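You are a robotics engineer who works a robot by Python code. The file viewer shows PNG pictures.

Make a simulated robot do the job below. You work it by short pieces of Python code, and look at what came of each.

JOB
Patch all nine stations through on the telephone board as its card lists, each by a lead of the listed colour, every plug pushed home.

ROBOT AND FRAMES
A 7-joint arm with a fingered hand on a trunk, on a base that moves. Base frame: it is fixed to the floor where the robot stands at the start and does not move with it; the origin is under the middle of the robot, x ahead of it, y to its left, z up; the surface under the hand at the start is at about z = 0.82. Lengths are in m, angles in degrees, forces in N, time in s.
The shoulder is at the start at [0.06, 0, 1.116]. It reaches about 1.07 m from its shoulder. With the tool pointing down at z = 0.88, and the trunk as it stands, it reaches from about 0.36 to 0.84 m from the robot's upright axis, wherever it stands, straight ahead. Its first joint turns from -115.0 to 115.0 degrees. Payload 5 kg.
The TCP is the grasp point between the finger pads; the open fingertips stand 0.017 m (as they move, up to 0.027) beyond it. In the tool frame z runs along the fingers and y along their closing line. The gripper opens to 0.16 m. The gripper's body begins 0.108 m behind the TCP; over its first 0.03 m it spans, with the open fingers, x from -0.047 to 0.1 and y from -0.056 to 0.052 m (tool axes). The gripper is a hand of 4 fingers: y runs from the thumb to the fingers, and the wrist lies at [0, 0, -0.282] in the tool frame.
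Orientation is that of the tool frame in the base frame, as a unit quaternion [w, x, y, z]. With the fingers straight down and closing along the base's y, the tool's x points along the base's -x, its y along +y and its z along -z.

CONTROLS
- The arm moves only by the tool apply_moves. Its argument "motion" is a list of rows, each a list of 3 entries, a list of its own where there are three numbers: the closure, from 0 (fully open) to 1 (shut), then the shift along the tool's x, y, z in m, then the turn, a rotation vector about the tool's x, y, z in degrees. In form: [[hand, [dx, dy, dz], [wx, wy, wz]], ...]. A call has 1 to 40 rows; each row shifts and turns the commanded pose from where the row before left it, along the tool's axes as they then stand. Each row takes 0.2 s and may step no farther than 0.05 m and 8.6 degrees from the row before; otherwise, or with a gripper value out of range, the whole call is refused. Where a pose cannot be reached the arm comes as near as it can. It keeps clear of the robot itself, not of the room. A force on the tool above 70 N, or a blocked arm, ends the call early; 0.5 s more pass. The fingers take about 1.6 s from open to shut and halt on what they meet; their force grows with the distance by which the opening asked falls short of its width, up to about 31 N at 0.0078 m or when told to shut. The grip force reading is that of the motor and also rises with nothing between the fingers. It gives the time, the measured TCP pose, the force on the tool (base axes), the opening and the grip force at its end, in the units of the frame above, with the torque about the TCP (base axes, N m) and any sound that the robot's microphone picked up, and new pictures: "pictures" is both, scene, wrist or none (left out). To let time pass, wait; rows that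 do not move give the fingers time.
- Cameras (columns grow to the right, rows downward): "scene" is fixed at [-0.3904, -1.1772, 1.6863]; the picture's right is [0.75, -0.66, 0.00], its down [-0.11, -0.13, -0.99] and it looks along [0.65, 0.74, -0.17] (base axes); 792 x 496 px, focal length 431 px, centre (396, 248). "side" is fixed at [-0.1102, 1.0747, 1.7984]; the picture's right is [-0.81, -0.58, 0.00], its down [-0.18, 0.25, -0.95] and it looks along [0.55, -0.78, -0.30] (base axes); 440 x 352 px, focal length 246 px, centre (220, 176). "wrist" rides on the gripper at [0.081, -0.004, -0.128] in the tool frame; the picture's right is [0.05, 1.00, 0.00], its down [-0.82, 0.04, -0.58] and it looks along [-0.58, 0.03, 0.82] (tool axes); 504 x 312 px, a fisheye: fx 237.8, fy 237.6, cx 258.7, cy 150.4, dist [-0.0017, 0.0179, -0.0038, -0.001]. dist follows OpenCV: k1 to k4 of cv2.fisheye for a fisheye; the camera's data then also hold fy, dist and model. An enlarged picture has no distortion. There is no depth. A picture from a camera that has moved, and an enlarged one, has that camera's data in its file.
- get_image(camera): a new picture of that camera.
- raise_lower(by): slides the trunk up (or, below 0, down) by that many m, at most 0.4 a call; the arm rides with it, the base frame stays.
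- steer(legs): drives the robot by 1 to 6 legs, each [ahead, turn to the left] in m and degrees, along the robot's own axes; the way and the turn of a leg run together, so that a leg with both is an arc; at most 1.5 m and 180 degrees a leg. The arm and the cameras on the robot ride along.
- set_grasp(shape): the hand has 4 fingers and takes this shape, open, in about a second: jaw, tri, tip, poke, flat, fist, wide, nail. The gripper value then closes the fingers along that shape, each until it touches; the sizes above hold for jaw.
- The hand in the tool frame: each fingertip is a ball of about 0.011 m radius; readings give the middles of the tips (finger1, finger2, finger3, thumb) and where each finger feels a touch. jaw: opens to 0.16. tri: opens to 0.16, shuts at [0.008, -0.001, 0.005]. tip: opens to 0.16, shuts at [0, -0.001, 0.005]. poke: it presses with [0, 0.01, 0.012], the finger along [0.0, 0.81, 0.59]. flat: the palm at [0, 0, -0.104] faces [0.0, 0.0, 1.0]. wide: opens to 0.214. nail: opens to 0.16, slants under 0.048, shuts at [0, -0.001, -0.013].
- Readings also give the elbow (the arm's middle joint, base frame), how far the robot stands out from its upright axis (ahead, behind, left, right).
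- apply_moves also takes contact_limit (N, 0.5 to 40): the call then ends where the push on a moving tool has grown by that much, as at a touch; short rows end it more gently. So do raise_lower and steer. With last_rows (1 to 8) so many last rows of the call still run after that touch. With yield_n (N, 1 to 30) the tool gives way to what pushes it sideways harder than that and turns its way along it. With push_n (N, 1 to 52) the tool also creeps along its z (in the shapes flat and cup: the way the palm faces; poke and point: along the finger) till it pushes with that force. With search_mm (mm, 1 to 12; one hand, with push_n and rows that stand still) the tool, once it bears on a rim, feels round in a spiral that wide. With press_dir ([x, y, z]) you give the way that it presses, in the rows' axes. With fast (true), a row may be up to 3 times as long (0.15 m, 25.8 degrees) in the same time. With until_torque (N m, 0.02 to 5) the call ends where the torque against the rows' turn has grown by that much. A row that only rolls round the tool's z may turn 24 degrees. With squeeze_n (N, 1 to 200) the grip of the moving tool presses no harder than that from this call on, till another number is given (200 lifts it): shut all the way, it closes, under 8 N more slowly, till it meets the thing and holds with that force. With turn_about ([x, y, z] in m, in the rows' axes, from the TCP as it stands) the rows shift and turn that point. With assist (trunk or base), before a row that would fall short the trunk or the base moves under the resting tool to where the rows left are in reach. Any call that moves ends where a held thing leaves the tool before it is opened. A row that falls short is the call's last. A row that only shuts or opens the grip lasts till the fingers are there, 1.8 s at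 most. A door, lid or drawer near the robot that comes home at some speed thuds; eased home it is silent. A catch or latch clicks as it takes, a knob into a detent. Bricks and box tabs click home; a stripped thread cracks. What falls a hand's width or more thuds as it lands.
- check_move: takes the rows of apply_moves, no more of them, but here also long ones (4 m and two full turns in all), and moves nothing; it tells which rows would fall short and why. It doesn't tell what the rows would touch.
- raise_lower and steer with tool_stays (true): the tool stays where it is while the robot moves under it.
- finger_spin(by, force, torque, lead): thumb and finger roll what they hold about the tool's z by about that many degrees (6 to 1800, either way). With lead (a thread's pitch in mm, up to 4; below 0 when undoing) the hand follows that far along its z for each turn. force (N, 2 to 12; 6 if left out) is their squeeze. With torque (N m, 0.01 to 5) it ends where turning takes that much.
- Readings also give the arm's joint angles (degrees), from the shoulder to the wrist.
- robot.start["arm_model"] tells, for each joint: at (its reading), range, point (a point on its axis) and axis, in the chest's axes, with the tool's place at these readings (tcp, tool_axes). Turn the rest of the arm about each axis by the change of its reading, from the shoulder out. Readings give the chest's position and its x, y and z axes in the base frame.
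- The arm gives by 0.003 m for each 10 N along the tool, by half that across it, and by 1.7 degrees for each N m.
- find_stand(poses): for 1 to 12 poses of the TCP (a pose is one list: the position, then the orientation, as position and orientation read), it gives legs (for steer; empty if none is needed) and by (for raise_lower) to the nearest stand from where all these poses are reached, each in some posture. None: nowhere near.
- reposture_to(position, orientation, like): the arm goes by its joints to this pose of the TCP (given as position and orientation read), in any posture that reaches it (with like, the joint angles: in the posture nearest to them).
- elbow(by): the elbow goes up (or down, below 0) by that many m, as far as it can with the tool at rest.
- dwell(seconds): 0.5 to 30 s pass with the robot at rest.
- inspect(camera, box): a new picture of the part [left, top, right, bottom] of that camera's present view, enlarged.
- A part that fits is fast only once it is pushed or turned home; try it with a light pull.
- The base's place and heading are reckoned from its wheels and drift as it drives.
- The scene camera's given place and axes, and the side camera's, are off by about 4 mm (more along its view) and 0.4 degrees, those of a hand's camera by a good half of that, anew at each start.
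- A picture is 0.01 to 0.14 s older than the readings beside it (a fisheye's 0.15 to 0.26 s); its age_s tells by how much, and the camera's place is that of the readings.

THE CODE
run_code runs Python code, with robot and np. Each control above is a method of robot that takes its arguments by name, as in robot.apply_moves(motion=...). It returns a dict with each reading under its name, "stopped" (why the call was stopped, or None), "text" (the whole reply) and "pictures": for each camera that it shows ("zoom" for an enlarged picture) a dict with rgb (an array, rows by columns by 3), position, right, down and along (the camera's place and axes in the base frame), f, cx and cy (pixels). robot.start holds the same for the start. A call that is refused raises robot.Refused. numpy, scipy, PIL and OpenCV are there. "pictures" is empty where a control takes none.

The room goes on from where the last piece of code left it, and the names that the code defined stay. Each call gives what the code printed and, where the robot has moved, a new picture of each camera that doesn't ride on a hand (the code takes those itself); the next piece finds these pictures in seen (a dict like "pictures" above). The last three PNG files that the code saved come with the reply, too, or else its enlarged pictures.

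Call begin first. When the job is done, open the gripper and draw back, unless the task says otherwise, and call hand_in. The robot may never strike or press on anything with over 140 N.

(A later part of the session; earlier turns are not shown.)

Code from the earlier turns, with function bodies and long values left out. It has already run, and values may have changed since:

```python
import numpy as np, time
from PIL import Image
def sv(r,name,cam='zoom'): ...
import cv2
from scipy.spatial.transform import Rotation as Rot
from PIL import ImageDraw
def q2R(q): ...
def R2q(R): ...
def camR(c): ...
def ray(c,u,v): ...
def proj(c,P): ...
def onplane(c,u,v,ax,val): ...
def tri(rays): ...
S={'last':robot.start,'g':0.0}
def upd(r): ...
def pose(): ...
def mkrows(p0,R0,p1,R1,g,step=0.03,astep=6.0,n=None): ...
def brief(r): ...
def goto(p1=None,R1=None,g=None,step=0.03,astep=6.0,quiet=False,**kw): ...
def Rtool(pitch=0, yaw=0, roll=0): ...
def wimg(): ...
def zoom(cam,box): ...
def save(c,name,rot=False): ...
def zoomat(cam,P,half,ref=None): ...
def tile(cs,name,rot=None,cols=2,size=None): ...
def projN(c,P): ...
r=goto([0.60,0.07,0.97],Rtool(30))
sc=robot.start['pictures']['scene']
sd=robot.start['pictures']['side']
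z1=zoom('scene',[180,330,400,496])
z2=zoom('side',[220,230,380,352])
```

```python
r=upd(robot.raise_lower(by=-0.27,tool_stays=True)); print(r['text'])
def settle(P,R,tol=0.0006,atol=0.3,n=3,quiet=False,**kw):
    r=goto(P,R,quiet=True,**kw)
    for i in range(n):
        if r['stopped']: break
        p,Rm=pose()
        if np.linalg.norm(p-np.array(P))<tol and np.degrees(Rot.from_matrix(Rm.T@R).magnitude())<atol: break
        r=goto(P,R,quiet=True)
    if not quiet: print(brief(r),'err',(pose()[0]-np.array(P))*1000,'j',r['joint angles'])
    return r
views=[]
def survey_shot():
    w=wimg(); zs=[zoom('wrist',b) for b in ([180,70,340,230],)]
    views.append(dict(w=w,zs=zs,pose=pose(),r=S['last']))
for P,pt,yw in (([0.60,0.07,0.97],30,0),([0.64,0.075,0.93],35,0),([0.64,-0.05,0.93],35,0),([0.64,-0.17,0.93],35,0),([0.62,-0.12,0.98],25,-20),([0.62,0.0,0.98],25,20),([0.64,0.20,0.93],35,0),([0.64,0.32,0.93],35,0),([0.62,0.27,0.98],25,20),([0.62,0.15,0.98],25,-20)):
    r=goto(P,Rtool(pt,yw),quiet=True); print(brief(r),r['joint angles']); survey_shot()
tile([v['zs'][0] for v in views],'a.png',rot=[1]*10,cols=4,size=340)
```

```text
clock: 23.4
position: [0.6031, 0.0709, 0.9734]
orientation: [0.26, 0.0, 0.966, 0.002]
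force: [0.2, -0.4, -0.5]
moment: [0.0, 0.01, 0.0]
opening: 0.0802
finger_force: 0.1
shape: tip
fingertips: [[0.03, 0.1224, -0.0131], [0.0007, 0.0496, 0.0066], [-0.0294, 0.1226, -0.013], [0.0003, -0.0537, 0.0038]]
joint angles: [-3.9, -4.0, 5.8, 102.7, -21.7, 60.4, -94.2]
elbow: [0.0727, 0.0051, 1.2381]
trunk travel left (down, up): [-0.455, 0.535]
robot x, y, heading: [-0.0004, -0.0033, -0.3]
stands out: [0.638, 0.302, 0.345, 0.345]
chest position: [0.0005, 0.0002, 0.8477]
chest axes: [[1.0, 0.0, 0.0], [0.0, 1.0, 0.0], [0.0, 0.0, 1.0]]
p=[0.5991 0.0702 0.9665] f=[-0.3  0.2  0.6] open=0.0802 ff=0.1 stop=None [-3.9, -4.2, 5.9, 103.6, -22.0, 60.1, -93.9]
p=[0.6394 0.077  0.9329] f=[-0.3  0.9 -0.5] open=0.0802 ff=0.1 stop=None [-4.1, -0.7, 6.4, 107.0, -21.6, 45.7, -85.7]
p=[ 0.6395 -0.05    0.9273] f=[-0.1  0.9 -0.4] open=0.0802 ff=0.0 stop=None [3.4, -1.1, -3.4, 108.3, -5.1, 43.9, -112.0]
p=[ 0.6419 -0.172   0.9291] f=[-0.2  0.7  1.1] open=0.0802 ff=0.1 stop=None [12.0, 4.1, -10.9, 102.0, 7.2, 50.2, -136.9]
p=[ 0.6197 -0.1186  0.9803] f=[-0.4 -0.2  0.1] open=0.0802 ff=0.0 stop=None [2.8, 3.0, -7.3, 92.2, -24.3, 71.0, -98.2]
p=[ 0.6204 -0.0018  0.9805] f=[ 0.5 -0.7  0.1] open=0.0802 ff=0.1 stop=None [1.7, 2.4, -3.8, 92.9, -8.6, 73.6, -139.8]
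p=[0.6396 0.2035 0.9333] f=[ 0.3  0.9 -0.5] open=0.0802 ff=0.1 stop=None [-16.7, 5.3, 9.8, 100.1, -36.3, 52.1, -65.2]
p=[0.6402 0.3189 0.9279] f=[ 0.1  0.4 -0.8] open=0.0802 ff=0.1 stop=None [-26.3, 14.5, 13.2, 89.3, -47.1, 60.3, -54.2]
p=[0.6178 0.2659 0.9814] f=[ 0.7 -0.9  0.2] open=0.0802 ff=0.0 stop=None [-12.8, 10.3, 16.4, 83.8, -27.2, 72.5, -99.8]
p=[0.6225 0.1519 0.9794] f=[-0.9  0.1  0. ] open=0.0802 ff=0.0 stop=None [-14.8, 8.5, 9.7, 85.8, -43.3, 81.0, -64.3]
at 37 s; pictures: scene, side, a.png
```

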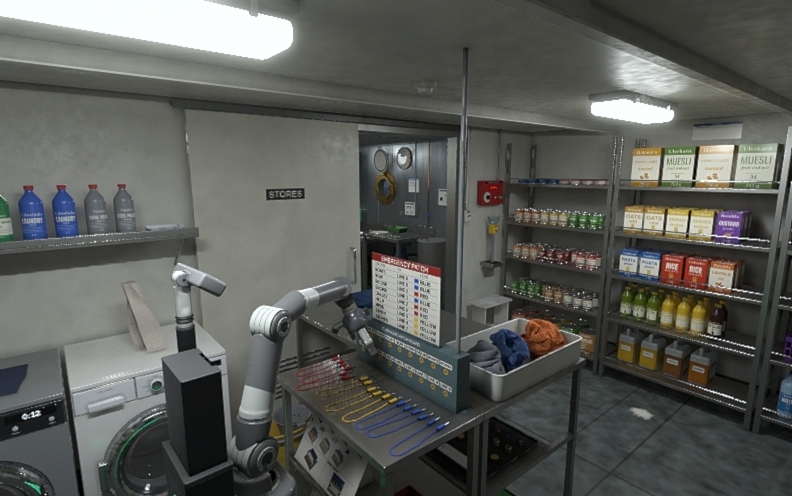

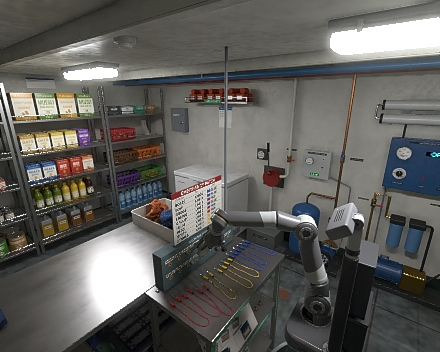

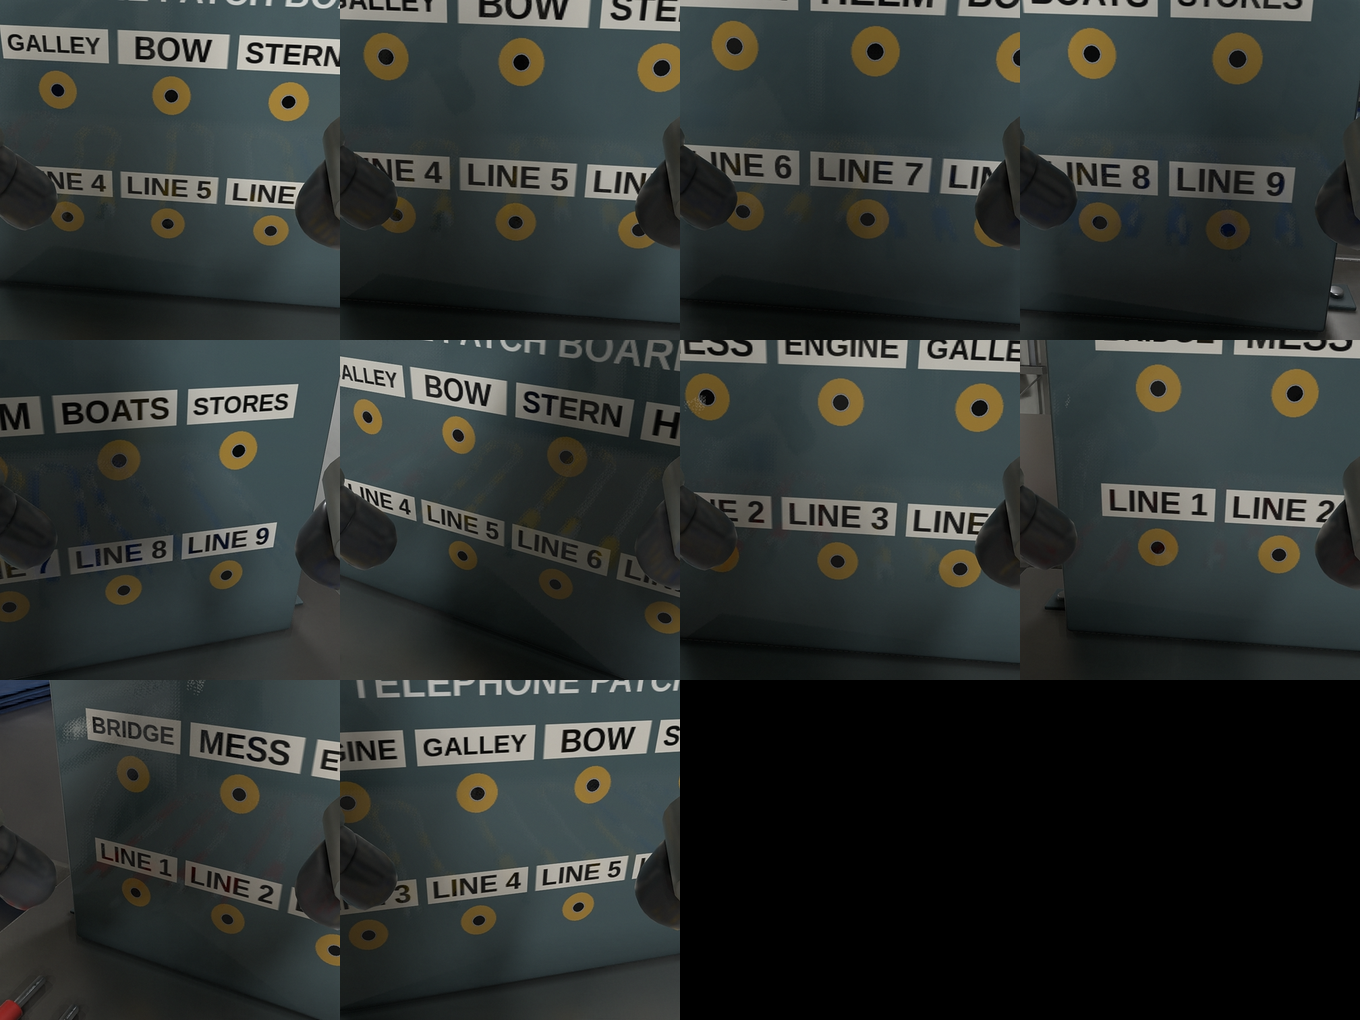

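```python
from scipy.optimize import least_squares
from scipy import ndimage as ndi
def find_rings(c):
    im=c['rgb'].astype(float); im=cv2.GaussianBlur(im,(0,0),1.0)
    y=(im[...,0]-im[...,2])/(im.sum(-1)+20)
    m=y>0.10
    lab,n=ndi.label(m); out=[]
    for i,sl in enumerate(ndi.find_objects(lab)):
        mm=(lab==i+1); f=ndi.binary_fill_holes(mm); hole=f&~mm
        if f.sum()<400 or hole.sum()<0.04*f.sum(): continue
        cs,_=cv2.findContours(f.astype(np.uint8),cv2.RETR_EXTERNAL,cv2.CHAIN_APPROX_NONE)
        e=cv2.fitEllipse(cs[0]); area=np.pi*e[1][0]*e[1][1]/4
        hc=np.array(ndi.center_of_mass(hole))[::-1]
        if abs(area/f.sum()-1)>0.08 or np.linalg.norm(hc-e[0])>1.5: continue
        out.append((hc*0.5+np.array(e[0])*0.5,max(e[1]),2*np.sqrt(hole.sum()/np.pi)))
    return out
def jackP(b,row,col):
    x,y,z,yaw,sp,dz=b[:6]; s=(5-col)*sp
    return np.array([x-np.sin(yaw)*s,y+np.cos(yaw)*s,z+row*dz])
b0=np.array([0.72,0.077,0.882,-0.03,0.065,0.075])
obs=[]
for k,v in enumerate(views):
    for c in v['zs']:
        for uv,D,dh in find_rings(c):
            P=onplane(c,uv[0],uv[1],0,0.72+0.03*(c['position'][1]-0.077))
            row=int(P[2]>0.92); col=int(round(5-(P[1]-0.077)/0.065))
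            obs.append((k,c,uv,row,col,D,dh))
print(len(obs))
def corr(c,cal):
    c2=dict(c); R=camR(c); c2['position']=np.array(c['position'])+R@cal[:3]
    R2=R@Rot.from_rotvec(cal[3:6]).as_matrix(); c2['right'],c2['down'],c2['along']=R2.T
    return c2
def res(x,prior=True):
    o=[(projN(corr(c,x[6:]),jackP(x,row,col))-uv) for k,c,uv,row,col,_,_ in obs]
    o=np.concatenate(o)
    return np.concatenate([o,x[6:9]/0.003*0.7,x[9:12]/np.radians(0.3)*0.7]) if prior else o
s=least_squares(res,np.r_[b0,np.zeros(6)],x_scale=0.01)
print(s.x,np.degrees(s.x[3]),np.degrees(s.x[9:]),res(s.x,False).std())
for o,e in zip(obs,res(s.x,False).reshape(-1,2)):
    c=o[1];d=(jackP(s.x,o[3],o[4])-c['position'])@c['along']
    print(o[0],o[3],o[4],e.round(1),round(o[5]*d/c['f']*1000,1),round(o[6]*d/c['f']*1000,1),end=' | ')
J=s.jac; print(); print(np.sqrt(np.diag(np.linalg.inv(J.T@J)))*res(s.x,False).std())
```

```text
39
[ 0.7243  0.0797  0.8857 -0.0349  0.0662  0.0848 -0.      0.0031 -0.0026 -0.0113  0.011  -0.0058] -2.001914869980797 [-0.6461  0.6328 -0.3347] 3.2301531229438094
0 0 6 [-0.2  1.4] 22.2 7.7 | 0 0 5 [-0.3  2.2] 21.5 7.7 | 0 0 4 [-0.8  3. ] 21.8 7.5 | 0 1 6 [-0.   1.5] 22.9 8.3 | 0 1 5 [-0.6  2. ] 21.9 8.3 | 0 1 4 [-1.9  2.5] 22.9 8.2 | 1 0 5 [ 1.6 -3.6] 21.4 7.9 | 1 1 5 [ 0.4 -2.4] 22.5 8.5 | 1 1 4 [-0.2 -1.4] 23.2 8.4 | 2 1 7 [6.6 0.6] 22.9 8.6 | 2 1 6 [4.5 0.8] 23.4 8.6 | 3 0 9 [ 1.2 -0.6] 21.6 8.8 | 3 0 8 [1.4 0.6] 21.4 8.1 | 3 1 9 [ 1.2 -0.2] 22.6 8.7 | 3 1 8 [ 0.7 -0. ] 23.1 8.5 | 4 0 8 [-1.7  2.2] 21.9 7.4 | 4 0 9 [-2.2  1.7] 21.6 7.2 | 4 1 8 [-2.5  1.9] 21.6 8.3 | 4 1 9 [-3.   1.2] 22.2 7.7 | 5 0 6 [-0.  -1.9] 21.9 7.3 | 5 0 5 [-0.7 -1.4] 21.7 6.7 | 5 1 5 [-1.1 -1.7] 22.4 7.4 | 5 1 4 [-2.6 -2. ] 23.1 7.0 | 6 0 4 [-8.3  1.6] 22.3 8.1 | 6 0 3 [-7.9  1.6] 21.9 7.9 | 6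 1 4 [-7.7  1.3] 23.5 8.6 | 6 1 3 [-8.6  0.9] 22.7 8.6 | 6 1 2 [-10.1   0.4] 23.5 8.5 | 7 0 2 [ 2.6 -2.1] 22.2 8.1 | 7 1 2 [ 3.  -3.4] 23.4 8.7 | 7 1 1 [ 1.7 -2.9] 23.0 8.6 | 8 0 2 [4.9 1.7] 22.3 7.1 | 8 1 2 [6.1 2.4] 22.0 7.9 | 8 1 1 [5.3 2.4] 22.2 7.7 | 9 0 3 [ 5.  -3.7] 22.8 7.2 | 9 0 4 [ 3.4 -2.3] 21.9 7.1 | 9 0 5 [ 2.7 -1.2] 21.7 6.9 | 9 1 4 [ 4.9 -1.4] 21.8 7.9 | 9 1 5 [ 4.3 -0.5] 22.4 7.7 | 
[0.001  0.0019 0.0066 0.0031 0.0001 0.0007 0.0028 0.0077 0.003  0.0091 0.007  0.0037]
at 37 s; pictures: none, as the robot has not moved
```

```python
B=s.x[:6].copy(); CAL=np.zeros(6)
def jack_obs(c,B):
    o=[]
    Js=[(row,col) for row in (0,1) for col in range(1,10)]
    pr=np.array([projN(c,jackP(B,*j)) for j in Js])
    for uv,D,dh in find_rings(c):
        i=np.argmin(np.linalg.norm(pr-uv,axis=1))
        if np.linalg.norm(pr[i]-uv)<D*0.7: o.append((Js[i],uv))
    return o
goto([0.62,0.08,0.96],Rtool(30),quiet=True)
log=[]
cum=np.zeros(3)
for d in ([0,0,0],[0,0,0],[0,0.005,0],[0,-0.005,0],[0,0.001,0],[0,0.001,0],[0,0.001,0],[0,-0.001,0],[0,-0.001,0],[0,-0.001,0],[0,0.03,0],[0,-0.03,0],[0.02,0,0],[-0.02,0,0],[0,0,-0.02],[0,0,0.02]):
    r=upd(robot.apply_moves(motion=[[0.5,d,[0,0,0]]])); cum+=d
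    c=zoom('wrist',[180,70,340,230]); 
    time.sleep(0.3); c2=zoom('wrist',[180,70,340,230])
    o=dict(jack_obs(c,B)); o2=dict(jack_obs(c2,B))
    print(cum*1000,np.array(r['position'])*1000,c['position']*1000,c['along'],o.get((1,5)),o2.get((1,5)),r['clock'])
print(c['f'])
```

```text
[0. 0. 0.] [620.5  79.6 958.9] [ 487.1   75.7 1029.7] [ 0.9069  0.0267 -0.4206] [228.5635 368.5896] [228.5659 368.5921] 38.7
[0. 0. 0.] [620.5  79.7 958.9] [ 487.1   75.9 1029.7] [ 0.9068  0.0262 -0.4209] [228.8949 368.4345] [228.9053 368.4183] 39.0
[0. 5. 0.] [620.6  85.1 958.8] [ 485.7   80.1 1030.6] [ 0.907   0.026  -0.4204] [215.8789 368.0391] [215.865  368.0365] 39.7
[0. 0. 0.] [619.9  79.5 960.4] [ 486.1   76.6 1030.6] [ 0.9072  0.0264 -0.4199] [217.0215 368.6055] [217.0248 368.614 ] 40.1
[0. 1. 0.] [621.   81.3 959.7] [ 486.6   76.2 1030.5] [ 0.9072  0.027  -0.4198] [227.6591 366.6788] [227.651  366.6904] 40.7
[0. 2. 0.] [619.4  81.7 960.7] [ 484.5   78.  1030.6] [ 0.9075  0.0267 -0.4191] [225.3124 366.2507] [225.3083 366.2348] 41.2
[0. 3. 0.] [618.7  82.9 961. ] [ 485.1   79.9 1031.2] [ 0.9071  0.0277 -0.4201] [223.2142 364.0898] [223.2188 364.07  ] 41.5
[0. 2. 0.] [618.5  82.4 961.2] [ 484.3   78.5 1031.9] [ 0.9071  0.0267 -0.42  ] [218.5859 364.0395] [218.5962 364.0607] 42.0
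[0. 1. 0.] [618.6  82.3 961.1] [ 484.4   78.4 1031.9] [ 0.907   0.0266 -0.4201] [220.9144 361.9695] [220.9562 361.9673] 42.3
[0. 0. 0.] [618.1  81.  962.9] [ 485.4   75.4 1032.4] [ 0.9069  0.0256 -0.4206] [220.8186 362.0483] [220.8132 362.0651] 42.7
[ 0. 30.  0.] [617.4 107.9 962.1] [ 483.8  105.5 1032.3] [ 0.9065  0.0249 -0.4215] [150.1156 359.9726] [150.1038 359.9602] 43.4
[0. 0. 0.] [619.6  76.6 961.4] [ 485.    72.8 1032.5] [ 0.9063  0.0268 -0.4216] [234.6292 358.7588] [234.6055 358.75  ] 44.1
[20.  0.  0.] [602.6  78.2 951.9] [ 467.7   73.8 1022.5] [ 0.9069  0.027  -0.4206] [231.1496 400.6513] [231.1379 400.6576] 44.9
[0. 0. 0.] [619.3  79.2 961.1] [ 485.3   76.  1032.2] [ 0.9064  0.0256 -0.4216] [227.4869 368.0803] [227.4819 368.0952] 45.6
[  0.   0. -20.] [608.8  80.1 979.8] [ 474.5   75.9 1050.6] [ 0.9067  0.0274 -0.4209] [228.6134 325.2513] [228.6137 325.2437] 46.3
[0. 0. 0.] [617.6  79.3 961.6] [ 483.9   75.5 1033.9] [ 0.9072  0.0257 -0.4199] [227.5353 360.4924] [227.533  360.4855] 47.0
690.4
at 47 s; pictures: scene, side, 126_zoom.png, 128_zoom.png, 129_zoom.png
```

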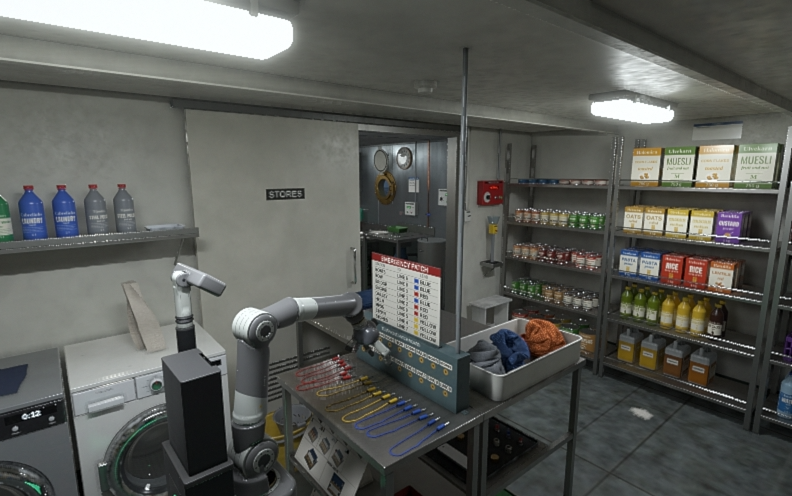

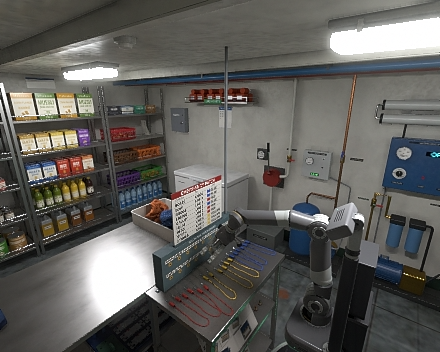

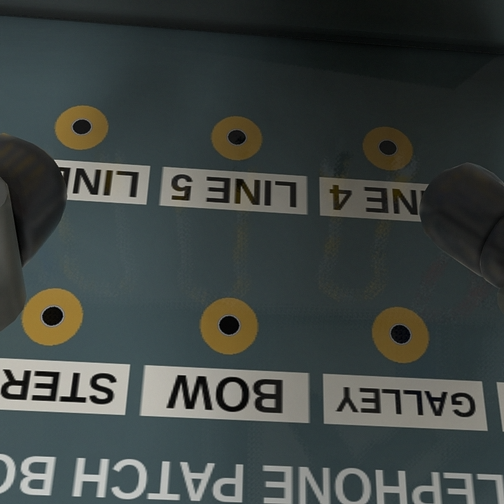

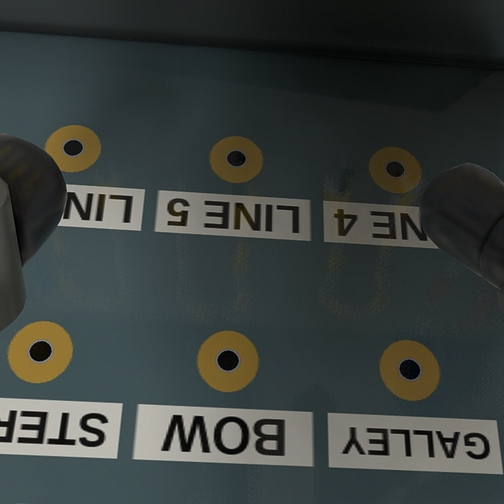

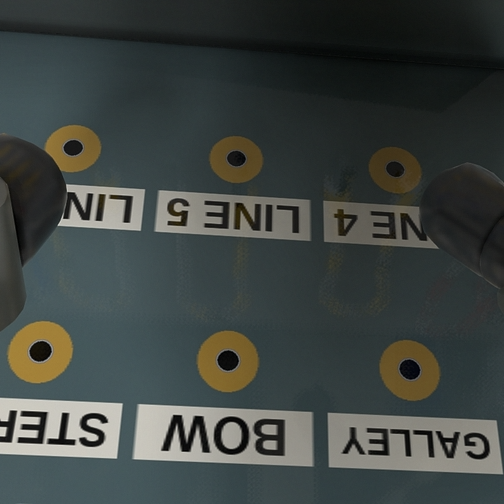

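```python
cum=np.zeros(3)
for d in ([0,0,0],[0,0.005,0],[0,-0.005,0],[0,0.001,0],[0,0.001,0],[0,0.001,0],[0,-0.001,0],[0,-0.001,0],[0,-0.001,0],[0,0.03,0],[0,-0.03,0],[0.02,0,0],[-0.02,0,0],[0,0,-0.02],[0,0,0.02],[0,0,0],[0,0,0]):
    r0=upd(robot.apply_moves(motion=[[0.5,d,[0,0,0]]])); cum+=d
    r=upd(robot.dwell(seconds=0.5))
    c=zoom('wrist',[180,70,340,230]); 
    o=dict(jack_obs(c,B))
    print(cum*1000,np.array(r0['position'])*1000,np.array(r['position'])*1000,c['position']*1000,o.get((1,5)).round(1),(o.get((1,5))-projN(c,jackP(B,1,5))).round(1),r['clock'])
Image.new('RGB',(8,8)).save('a.png')
```

```text
[0. 0. 0.] [617.8  79.4 961.2] [618.4  79.5 963.3] [ 484.3   75.6 1033.4] [227.8 362.2] [ -7.7 -14.6] 47.8
[0. 5. 0.] [619.1  84.1 962.1] [618.8  84.6 961.7] [ 485.9   80.7 1032.9] [213.8 361.2] [ -8.1 -14.8] 49.0
[0. 0. 0.] [620.3  79.9 961.6] [620.2  80.  961.7] [ 484.3   76.8 1030.5] [225.7 364.5] [ -7.9 -19.7] 50.0
[0. 1. 0.] [618.9  82.2 960.6] [618.8  82.1 960.6] [ 484.    77.2 1030.8] [224.4 363.8] [ -8.  -19.7] 51.2
[0. 2. 0.] [618.6  82.9 961.7] [618.7  83.  961.6] [ 485.4   79.1 1031.5] [219.  363.3] [ -8.1 -17. ] 52.3
[0. 3. 0.] [618.7  83.  961.6] [618.7  83.  961.6] [ 485.4   79.1 1031.5] [219.1 363.3] [ -8.  -16.9] 53.0
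[0. 2. 0.] [618.6  81.2 961.5] [618.7  81.2 961.5] [ 485.2   78.2 1031.2] [221.  364.1] [ -7.3 -18.4] 54.1
[0. 1. 0.] [618.8  81.2 961. ] [618.8  81.3 961. ] [ 485.5   76.5 1031.4] [225.5 363.9] [ -7.7 -18.2] 55.2
[0. 0. 0.] [620.9  79.6 961.4] [620.9  79.6 961.4] [ 485.8   76.8 1033.8] [227.2 360.9] [ -5.1 -13.9] 56.2
[ 0. 30.  0.] [620.9 109.6 961.9] [621.  109.7 961.8] [ 486.2  106.1 1032.9] [143.6 356.5] [ -4.4 -19.1] 57.4
[0. 0. 0.] [622.1  80.6 960.5] [620.4  80.7 960.2] [ 487.3   75.6 1031.2] [228.4 363.5] [ -7.3 -17.6] 58.5
[20.  0.  0.] [603.7  79.7 949.7] [603.4  79.7 950.2] [ 468.8   76.5 1020.8] [224.6 402.3] [ -6.  -19.2] 59.6
[0. 0. 0.] [620.8  80.7 960.4] [620.5  80.7 960.5] [ 486.7   77.2 1031.9] [226.2 363.1] [ -5.  -16.8] 60.6
[  0.   0. -20.] [611.5  80.5 977.1] [611.5  80.5 977.3] [ 477.2   76.4 1047.9] [226.8 325.1] [ -7.5 -20.1] 61.7
[0. 0. 0.] [619.2  81.4 961.3] [619.2  81.4 960.9] [ 486.1   78.4 1031. ] [224.2 363.3] [ -3.5 -20.1] 62.8
[0. 0. 0.] [619.2  81.3 960.9] [619.2  81.3 960.9] [ 486.    78.3 1031.1] [224.2 363.4] [ -3.8 -19.7] 63.5
[0. 0. 0.] [619.2  81.3 960.9] [619.2  81.3 960.9] [ 486.    78.3 1031. ] [224.2 363.5] [ -3.8 -20. ] 64.3
at 64 s; pictures: scene, side, a.png
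```

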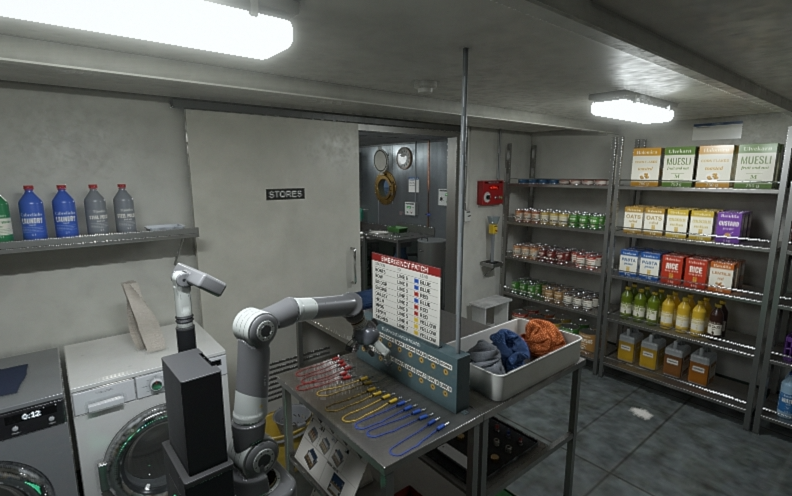

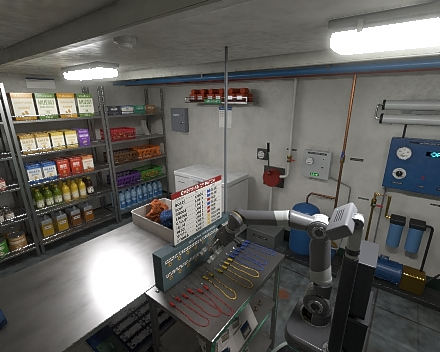

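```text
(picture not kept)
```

```python
def mpose():
    r=S['last']; return np.array(r['position'],float),q2R(r['orientation'])
S['p'],S['R']=mpose()
def pose(): return S['p'].copy(),S['R'].copy()
def fuse(k=0.3):
    p,R=mpose()
    if np.linalg.norm(p-S['p'])>0.004 or np.degrees(Rot.from_matrix(S['R'].T@R).magnitude())>1.5: k=1.0
    S['p']=S['p']+k*(p-S['p'])
    S['R']=S['R']@Rot.from_rotvec(k*Rot.from_matrix(S['R'].T@R).as_rotvec()).as_matrix()
def rest(t=0.5):
    return upd(robot.dwell(seconds=t))
def goto(p1=None,R1=None,g=None,step=0.03,astep=6.0,quiet=False,free=True,wait=False,**kw):
    p0,R0=pose()
    if p1 is None:p1=p0
    if R1 is None:R1=R0
    if g is None:g=S['g']
    S['g']=g
    rows=mkrows(p0,R0,p1,R1,g,step,astep)
    for i in range(0,len(rows),40):
        r=upd(robot.apply_moves(motion=rows[i:i+40],**kw))
        if r['stopped']: break
    if r['stopped'] or 'push_n' in kw or 'yield_n' in kw: S['p'],S['R']=mpose()
    else: S['p'],S['R']=np.array(p1,float),R1.copy()
    if wait: rest()
    if free and not r['stopped']: fuse()
    if not quiet or r['stopped']: print(brief(r))
    return r
views=[]
def survey_shot(boxes=([180,70,340,230],)):
    w=wimg(); zs=[zoom('wrist',b) for b in boxes]
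    views.append(dict(w=w,zs=zs,pose=pose(),mpose=mpose(),r=S['last']))
for P,pt,yw in (([0.60,0.07,0.97],30,0),([0.64,0.075,0.93],35,0),([0.66,0.01,0.90],30,0),([0.64,-0.05,0.93],35,0),([0.64,-0.17,0.93],35,0),([0.62,-0.12,0.98],25,-20),([0.62,-0.10,1.0],10,0),([0.62,0.0,0.98],25,20),([0.64,0.20,0.93],35,0),([0.66,0.27,0.90],30,0),([0.64,0.32,0.93],35,0),([0.62,0.27,0.98],25,20),([0.62,0.25,1.0],10,0),([0.62,0.15,0.98],25,-20),([0.55,0.08,0.98],35,0),([0.60,0.08,1.0],5,0)):
    r=goto(P,Rtool(pt,yw),quiet=True,wait=True); survey_shot(([180,70,340,230],[200,150,320,250])); print((mpose()[0]-P)*1000,end=' ')
obs=[]
for k,v in enumerate(views):
    for c in v['zs']:
        for (row,col),uv in jack_obs(c,np.array([0.7243,0.0797,0.885,-0.0349,0.0662,0.08])): obs.append((k,c,uv,row,col,0,0))
s=least_squares(res,np.r_[b0,np.zeros(6)],x_scale=0.01)
print(); print(len(obs),s.x,np.degrees(s.x[3]),np.degrees(s.x[9:]),res(s.x,False).std())
E=res(s.x,False).reshape(-1,2); ks=np.array([o[0] for o in obs])
for k in range(len(views)): print(k,(ks==k).sum(),E[ks==k].mean(0).round(1),E[ks==k].std(0).round(1))
Image.new('RGB',(8,8)).save('a.png')
```

```text
[-0.6  1.3 -0.8] [-1.6 -0.4  0.3] [2.2 0.5 1.7] [-0.1  1.6  1.9] [ 2.1 -2.2 -1.6] [ 0.2 -0.6  0.7] [ 0.1 -0.1  0.3] [-0.7  0.5  0.8] [-1.6 -1.2  4.1] [ 2.7  1.5 -5. ] [ 0.   1.2 -1.2] [-2.  -2.7  1.8] [ 0.1 -0.9  0.5] [ 1.6  3.5 -0.1] [ 3.  -0.7 -2. ] [-1.6  0.1  1.6] 
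77 [ 0.7239  0.0782  0.8799 -0.0365  0.0659  0.0849 -0.0002  0.0002 -0.0004  0.0002  0.0044 -0.0026] -2.0931400109075895 [ 0.0117  0.2493 -0.1466] 1.7811206887929978
0 7 [-2.6 -0.6] [0.7 0.5]
1 4 [-2.4  3.4] [0.4 0.6]
code12:42: RuntimeWarning: Mean of empty slice.
  for k in range(len(views)): print(k,(ks==k).sum(),E[ks==k].mean(0).round(1),E[ks==k].std(0).round(1))
numpy/_core/_methods.py:136: RuntimeWarning: invalid value encountered in divide
  ret = um.true_divide(
numpy/_core/_methods.py:222: RuntimeWarning: Degrees of freedom <= 0 for slice
  ret = _var(a, axis=axis, dtype=dtype, out=out, ddof=ddof,
numpy/_core/_methods.py:180: RuntimeWarning: invalid value encountered in divide
  arrmean = um.true_divide(arrmean, div, out=arrmean,
numpy/_core/_methods.py:211: RuntimeWarning: invalid value encountered in divide
  ret = um.true_divide(
2 0 [nan nan] [nan nan]
3 4 [-2.6 -0.2] [0.4 0.3]
4 6 [ 1.6 -0.2] [0.3 0.2]
5 5 [0.2 0.4] [0.4 0.1]
6 4 [-1.1  0.8] [0.7 0.6]
7 5 [ 0.2 -2.3] [0.5 0.6]
8 6 [ 2.8 -2.2] [0.6 0.7]
9 1 [-1.7 -0.7] [0. 0.]
10 5 [-0.7  2.9] [0.3 0.6]
11 4 [ 0.3 -0.4] [0.3 0.3]
12 3 [-0.1  1.1] [0.4 0.3]
13 6 [ 1.2 -2.8] [0.2 0.7]
14 8 [-1.4  1.3] [0.3 0.3]
15 9 [2.2 0.2] [0.6 0.4]
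at 92 s; pictures: scene, side, a.png
```

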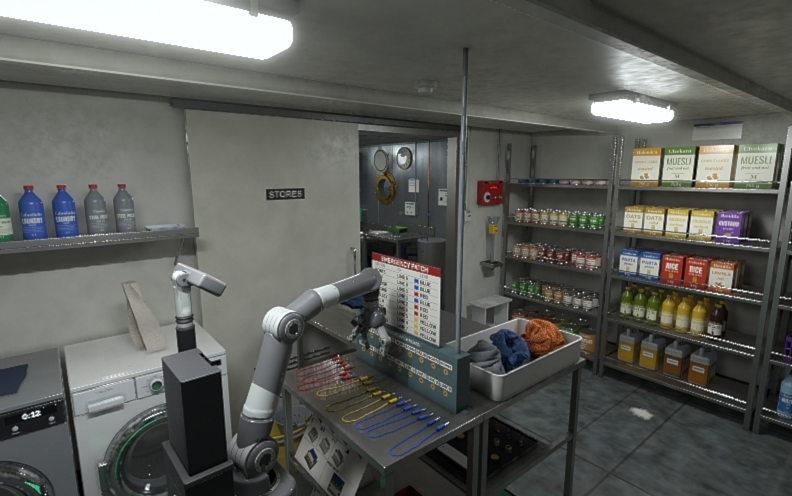

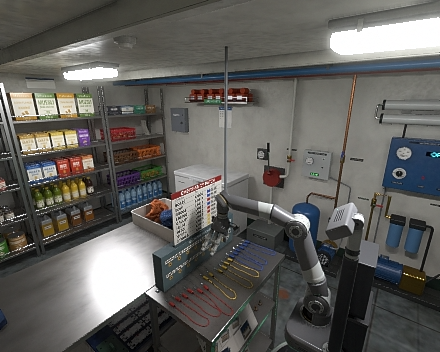

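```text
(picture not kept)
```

```python
B=s.x[:6].copy(); CAL=s.x[6:].copy()
BY=np.degrees(B[3]); NB=np.array([np.cos(B[3]),np.sin(B[3]),0]); TB=np.array([-np.sin(B[3]),np.cos(B[3]),0])
def J(row,col): return jackP(B,row,col)
def cw(): return corr(wimg(),CAL)
def zw(box): return corr(zoom('wrist',box),CAL)
def ortho(c,x0,x1,y0,y1,z,res=0.001):
    xs=np.arange(x1,x0,-res); ys=np.arange(y1,y0,-res)
    X,Y=np.meshgrid(xs,ys,indexing='ij'); P=np.stack([X,Y,np.full_like(X,z)],-1)
    uv=projN(c,P).astype(np.float32)
    behind=((P-c['position'])@c['along'])<0.01
    uv[behind]=-10
    return cv2.remap(c['rgb'],uv[...,0],uv[...,1],cv2.INTER_CUBIC)
def grid(img,x0,x1,y0,y1,res,step=0.05,gain=1.0):
    im=Image.fromarray(np.clip(img*gain,0,255).astype(np.uint8)); d=ImageDraw.Draw(im,'RGBA')
    for x in np.arange(np.ceil(x0/step)*step,x1,step):
        v=(x1-x)/res; d.line([(0,v),(im.width,v)],fill=(255,255,255,50)); d.text((2,v-11),'%.2f'%x,fill=(0,255,0))
    for y in np.arange(np.ceil(y0/step)*step,y1,step):
        u=(y1-y)/res; d.line([(u,0),(u,im.height)],fill=(255,255,255,50)); d.text((u+2,2),'%.2f'%y,fill=(0,255,0))
    return im
def survey(ys=(0.36,0.22,0.08,-0.06,-0.18),x=0.56,z=1.02,pt=-10,name='a.png',g=0.0):
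    out=[]
    if abs(pose()[0][1]-ys[-1])<abs(pose()[0][1]-ys[0]): ys=ys[::-1]
    for y in ys:
        goto([x,y,z],Rtool(pt),g=g,quiet=True,wait=True,step=0.04)
        out.append((y,cw(),zw([150,0,370,220])))
    res=0.0006; ext=(0.34,0.76,-0.30,0.52)
    Y=np.arange(ext[3],ext[2],-res); near=np.argmin(np.abs(Y[:,None]-np.array([o[0] for o in out])[None]),1)
    img=None
    for k,(y,w,zz) in enumerate(out):
        a=ortho(w,*ext,0.826,res); b=ortho(zz,*ext,0.826,res); m=ndi.binary_erosion(b.sum(-1)>0,iterations=3); a[m]=b[m]
        if img is None: img=np.zeros_like(a)
        img[:,near==k]=a[:,near==k]
    im=grid(img,*ext,res,gain=1.3); d=ImageDraw.Draw(im)
    for c in range(1,10):
        p=J(0,c); d.text(((ext[3]-p[1])/res-3,(ext[1]-p[0])/res-14),str(c),fill=(255,0,255))
    im.save(name); return out
sv0=survey()
tile([o[1] for o in sv0],'b.png',rot=[1]*5,cols=3)
```

```text
at 101 s; pictures: scene, side, a.png, b.png
```

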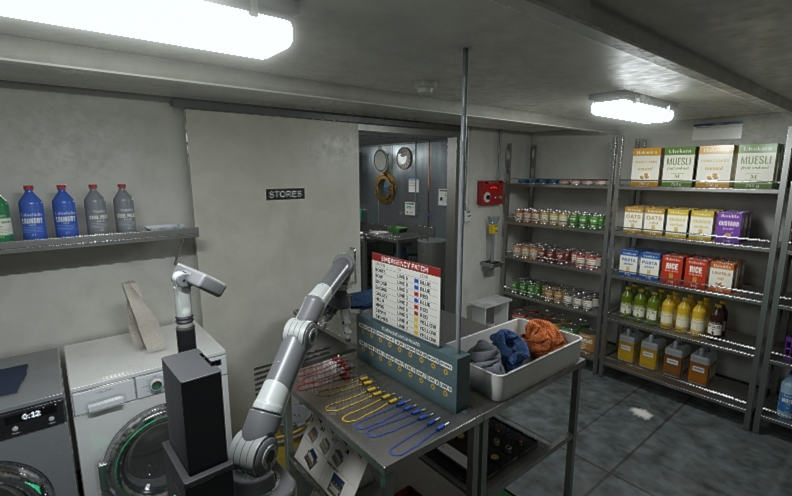

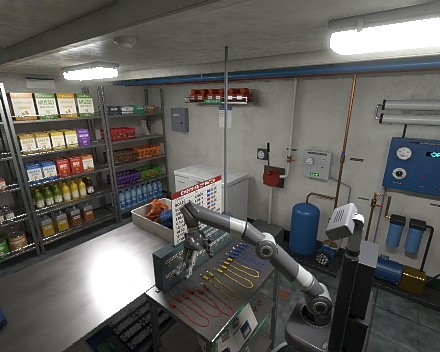

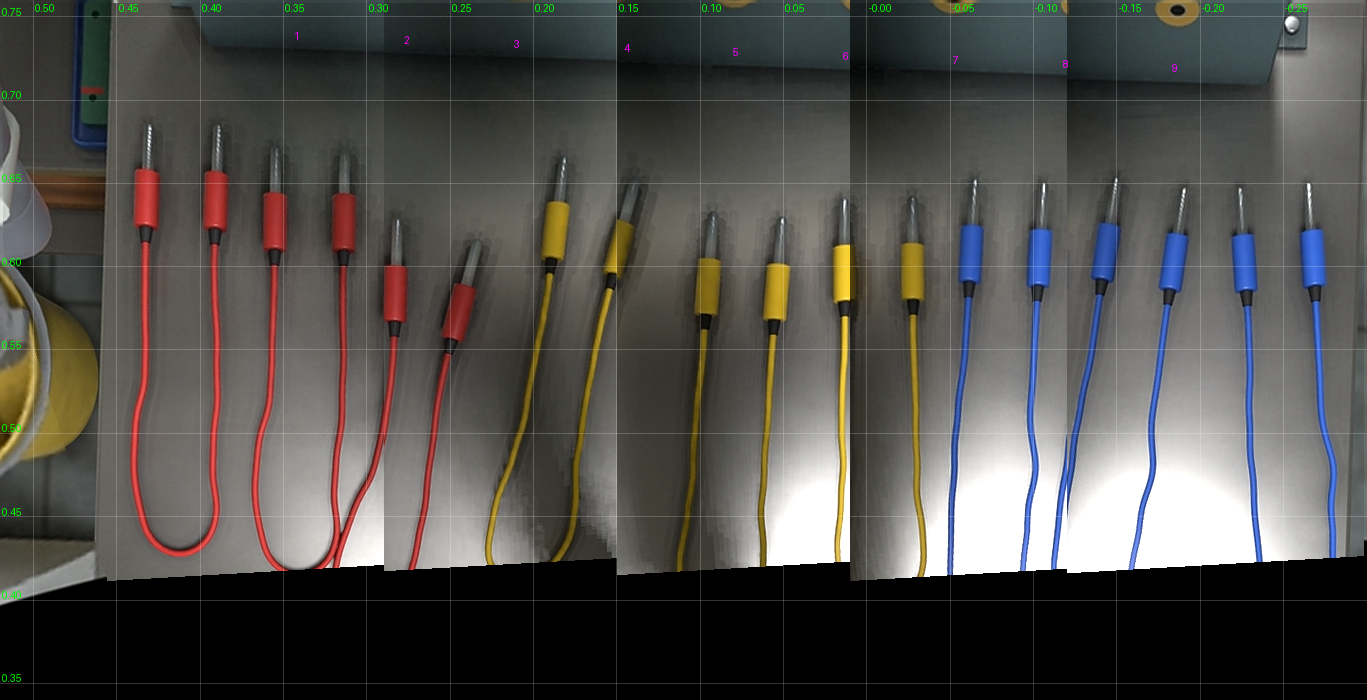

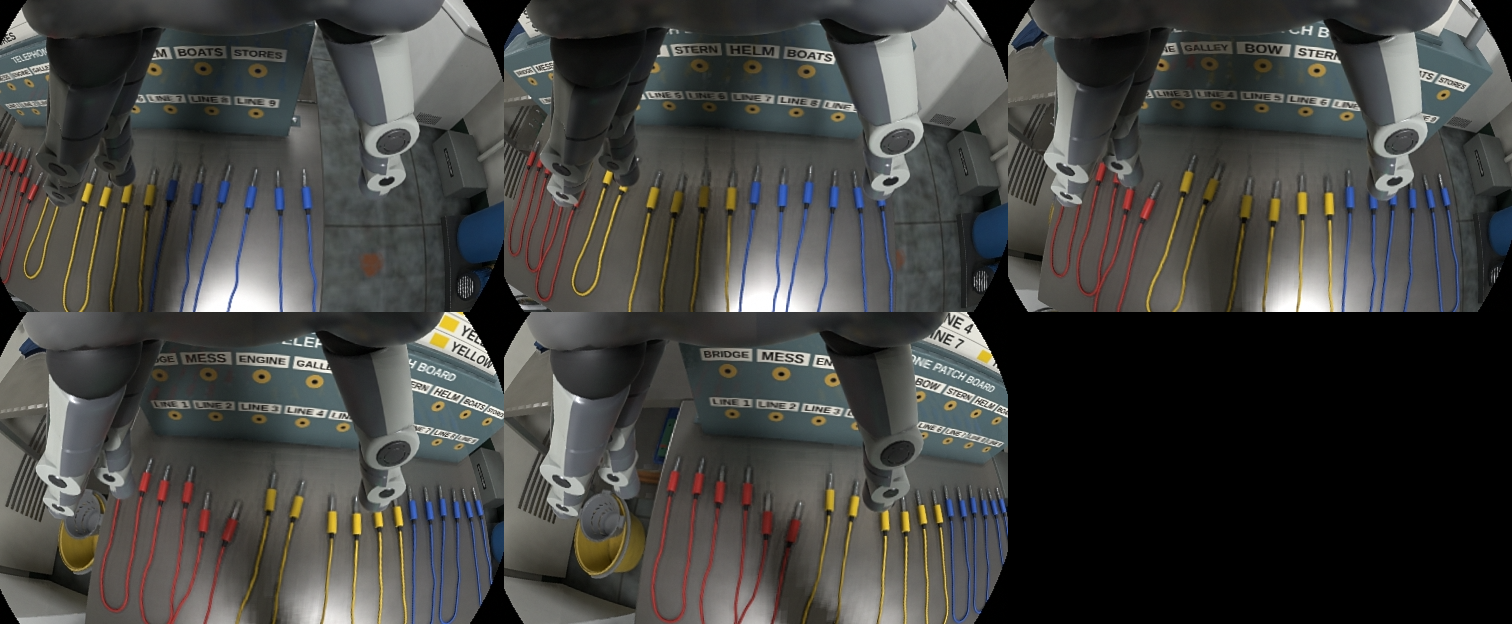

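```python
ZT=0.820; RS=0.0065; LS=0.033; LP=0.028
def cmask(rgb,col):
    im=cv2.GaussianBlur(rgb.astype(np.float32),(0,0),0.8); r,g,b=im[...,0],im[...,1],im[...,2]; s=r+g+b+15
    if col=='y': return ((np.minimum(r,g*1.25)-b)/s>0.2)&(g>0.55*r)
    if col=='r': return ((r-np.maximum(g,b))/s>0.2)
    if col=='b': return ((b-r)/s>0.2)&(b>g*1.2)
def find_plug(c,xy,col,half=0.05,res=0.0002,show=None,z=None,yaw0=0):
    z=ZT+RS if z is None else z
    ext=(xy[0]-half,xy[0]+half,xy[1]-half,xy[1]+half)
    o=ortho(c,*ext,z,res); m=cmask(o,col).astype(np.uint8)
    m=cv2.morphologyEx(m,cv2.MORPH_CLOSE,np.ones((5,5),np.uint8))
    k=int(0.008/res)|1
    m2=cv2.morphologyEx(m,cv2.MORPH_OPEN,cv2.getStructuringElement(cv2.MORPH_ELLIPSE,(k,k)))
    lab,n=ndi.label(m2); best=None
    for i in range(1,n+1):
        mm=ndi.binary_dilation(lab==i,iterations=6)&(m>0)
        vs,us=np.nonzero(mm); pts=np.stack([ext[1]-vs*res,ext[3]-us*res],1)
        d=np.linalg.norm(pts.mean(0)-np.array(xy[:2]))
        if best is None or d<best[0]: best=(d,pts)
    pts=best[1]; cen=pts.mean(0); w,V=np.linalg.eigh(np.cov((pts-cen).T)); ax=V[:,1]
    if ax@[np.cos(np.radians(yaw0)),np.sin(np.radians(yaw0))]<0: ax=-ax
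    t=(pts-cen)@ax; nrm=np.array([-ax[1],ax[0]]); u=(pts-cen)@nrm
    t0,t1=np.percentile(t,[0.3,99.7]); tm=(t0+t1)/2
    # axis from the middle of the two straight sides
    bs=np.linspace(tm-0.010,tm+0.010,11); mids=[];ws=[]
    for b in bs:
        uu=u[np.abs(t-b)<0.001]; mids.append((uu.max()+uu.min())/2); ws.append(uu.max()-uu.min())
    a,b_=np.polyfit(bs-tm,mids,1)
    cen=cen+ax*tm+nrm*b_; yaw=np.degrees(np.arctan2(ax[1],ax[0])+np.arctan(a))
    if show is not None:
        im=grid(o,*ext,res,step=0.02,gain=1.4); d=ImageDraw.Draw(im)
        e=np.array([np.cos(np.radians(yaw)),np.sin(np.radians(yaw))])
        f=lambda p:((ext[3]-p[1])/res,(ext[1]-p[0])/res)
        d.line([f(cen-e*LS/2),f(cen+e*(LS/2+LP))],fill=(0,255,255)); u_,v_=f(cen); d.ellipse([u_-3,v_-3,u_+3,v_+3],outline=(255,0,255))
        show.append(im)
    return np.r_[cen,z],yaw,t1-t0,float(np.median(ws))
for (y,w,zz),xys in zip(sv0,[[(0.603,-0.227,'b'),(0.604,-0.184,'b'),(0.608,-0.104,'b')],[(0.608,-0.104,'b'),(0.597,0.013,'y')],[(0.597,0.013,'y'),(0.588,0.095,'y'),(0.585,0.054,'y'),(0.622,0.186,'y')],[(0.622,0.186,'y'),(0.583,0.283,'r')],[(0.583,0.283,'r'),(0.627,0.355,'r')]]):
    for x_,y_,col in xys: print(y,find_plug(zz,(x_,y_),col))
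def gfor(o): return 1-(o+0.001)/0.16
goto([0.57,0.095,0.95],Rtool(15),g=gfor(0.05),quiet=True)
r=goto([0.575,0.097,0.90],Rtool(38,0,3),g=gfor(0.022),wait=True); print(r['opening'],r['fingertips'],r['joint angles'])
w=cw(); zz=corr(zoomat('wrist',[0.588,0.08,0.8265],70,ref=w),CAL); sh=[]
print(find_plug(zz,(0.588,0.095),'y',show=sh))
tile([w,zz,sh[0],zoomat('scene',pose()[0],40)],'a.png',rot=[1,1,0,0],size=480)
```

```text
-0.18 (array([ 0.6024, -0.2263,  0.8265]), np.float64(3.778484264360901), np.float64(0.03493424144338575), 0.013623493713628478)
-0.18 (array([ 0.603 , -0.184 ,  0.8265]), np.float64(-8.229439429522353), np.float64(0.034875684373415705), 0.013549012200794163)
-0.18 (array([ 0.6032, -0.1045,  0.8265]), np.float64(-3.358068439312069), np.float64(0.034379167326275106), 0.01360503721339768)
-0.06 (array([ 0.6053, -0.1034,  0.8265]), np.float64(-3.3037868513662496), np.float64(0.035097265873998404), 0.01372866785871469)
-0.06 (array([0.5967, 0.0133, 0.8265]), np.float64(1.1559120862259957), np.float64(0.03428800850755101), 0.0150552835390966)
0.08 (array([0.5961, 0.0136, 0.8265]), np.float64(0.23253269355893946), np.float64(0.03502182991823423), 0.014405060931109059)
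0.08 (array([0.5879, 0.0957, 0.8265]), np.float64(-4.112717361738849), np.float64(0.034752064906175904), 0.014634196062184187)
0.08 (array([0.5849, 0.0545, 0.8265]), np.float64(-4.3753336544712615), np.float64(0.03477316881545798), 0.014434338218165556)
0.08 (array([0.6209, 0.1898, 0.8265]), np.float64(-7.416972358350575), np.float64(0.03585784729686895), 0.015543089285982515)
0.22 (array([0.6217, 0.1872, 0.8265]), np.float64(-6.831648283194374), np.float64(0.03533125736153477), 0.014089555021595292)
0.22 (array([0.584 , 0.2829, 0.8265]), np.float64(-1.5874864231362793), np.float64(0.034581797094431856), 0.013834096680225198)
0.36 (array([0.5839, 0.2829, 0.8265]), np.float64(-1.0647191080304983), np.float64(0.03410112628988483), 0.0133838642148949)
0.36 (array([0.627 , 0.3551, 0.8265]), np.float64(-1.3035925840563), np.float64(0.03554582047568912), 0.014211491275438207)
p=[0.5747 0.0975 0.9014] f=[ 0.3  0.6 -1.1] open=0.0226 ff=0.1 stop=None
0.0226 [[0.0303, 0.1209, -0.0119], [-0.0001, 0.0208, 0.0058], [-0.0298, 0.1239, -0.0139], [-0.001, -0.0242, 0.0039]] [-2.4, -10.3, 10.6, 122.1, -17.6, 35.3, -78.6]
(array([0.593 , 0.0941, 0.8265]), np.float64(-4.448921015966906), np.float64(0.03777953131386759), 0.013224087310300663)
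at 105 s; pictures: scene, side, a.png
```

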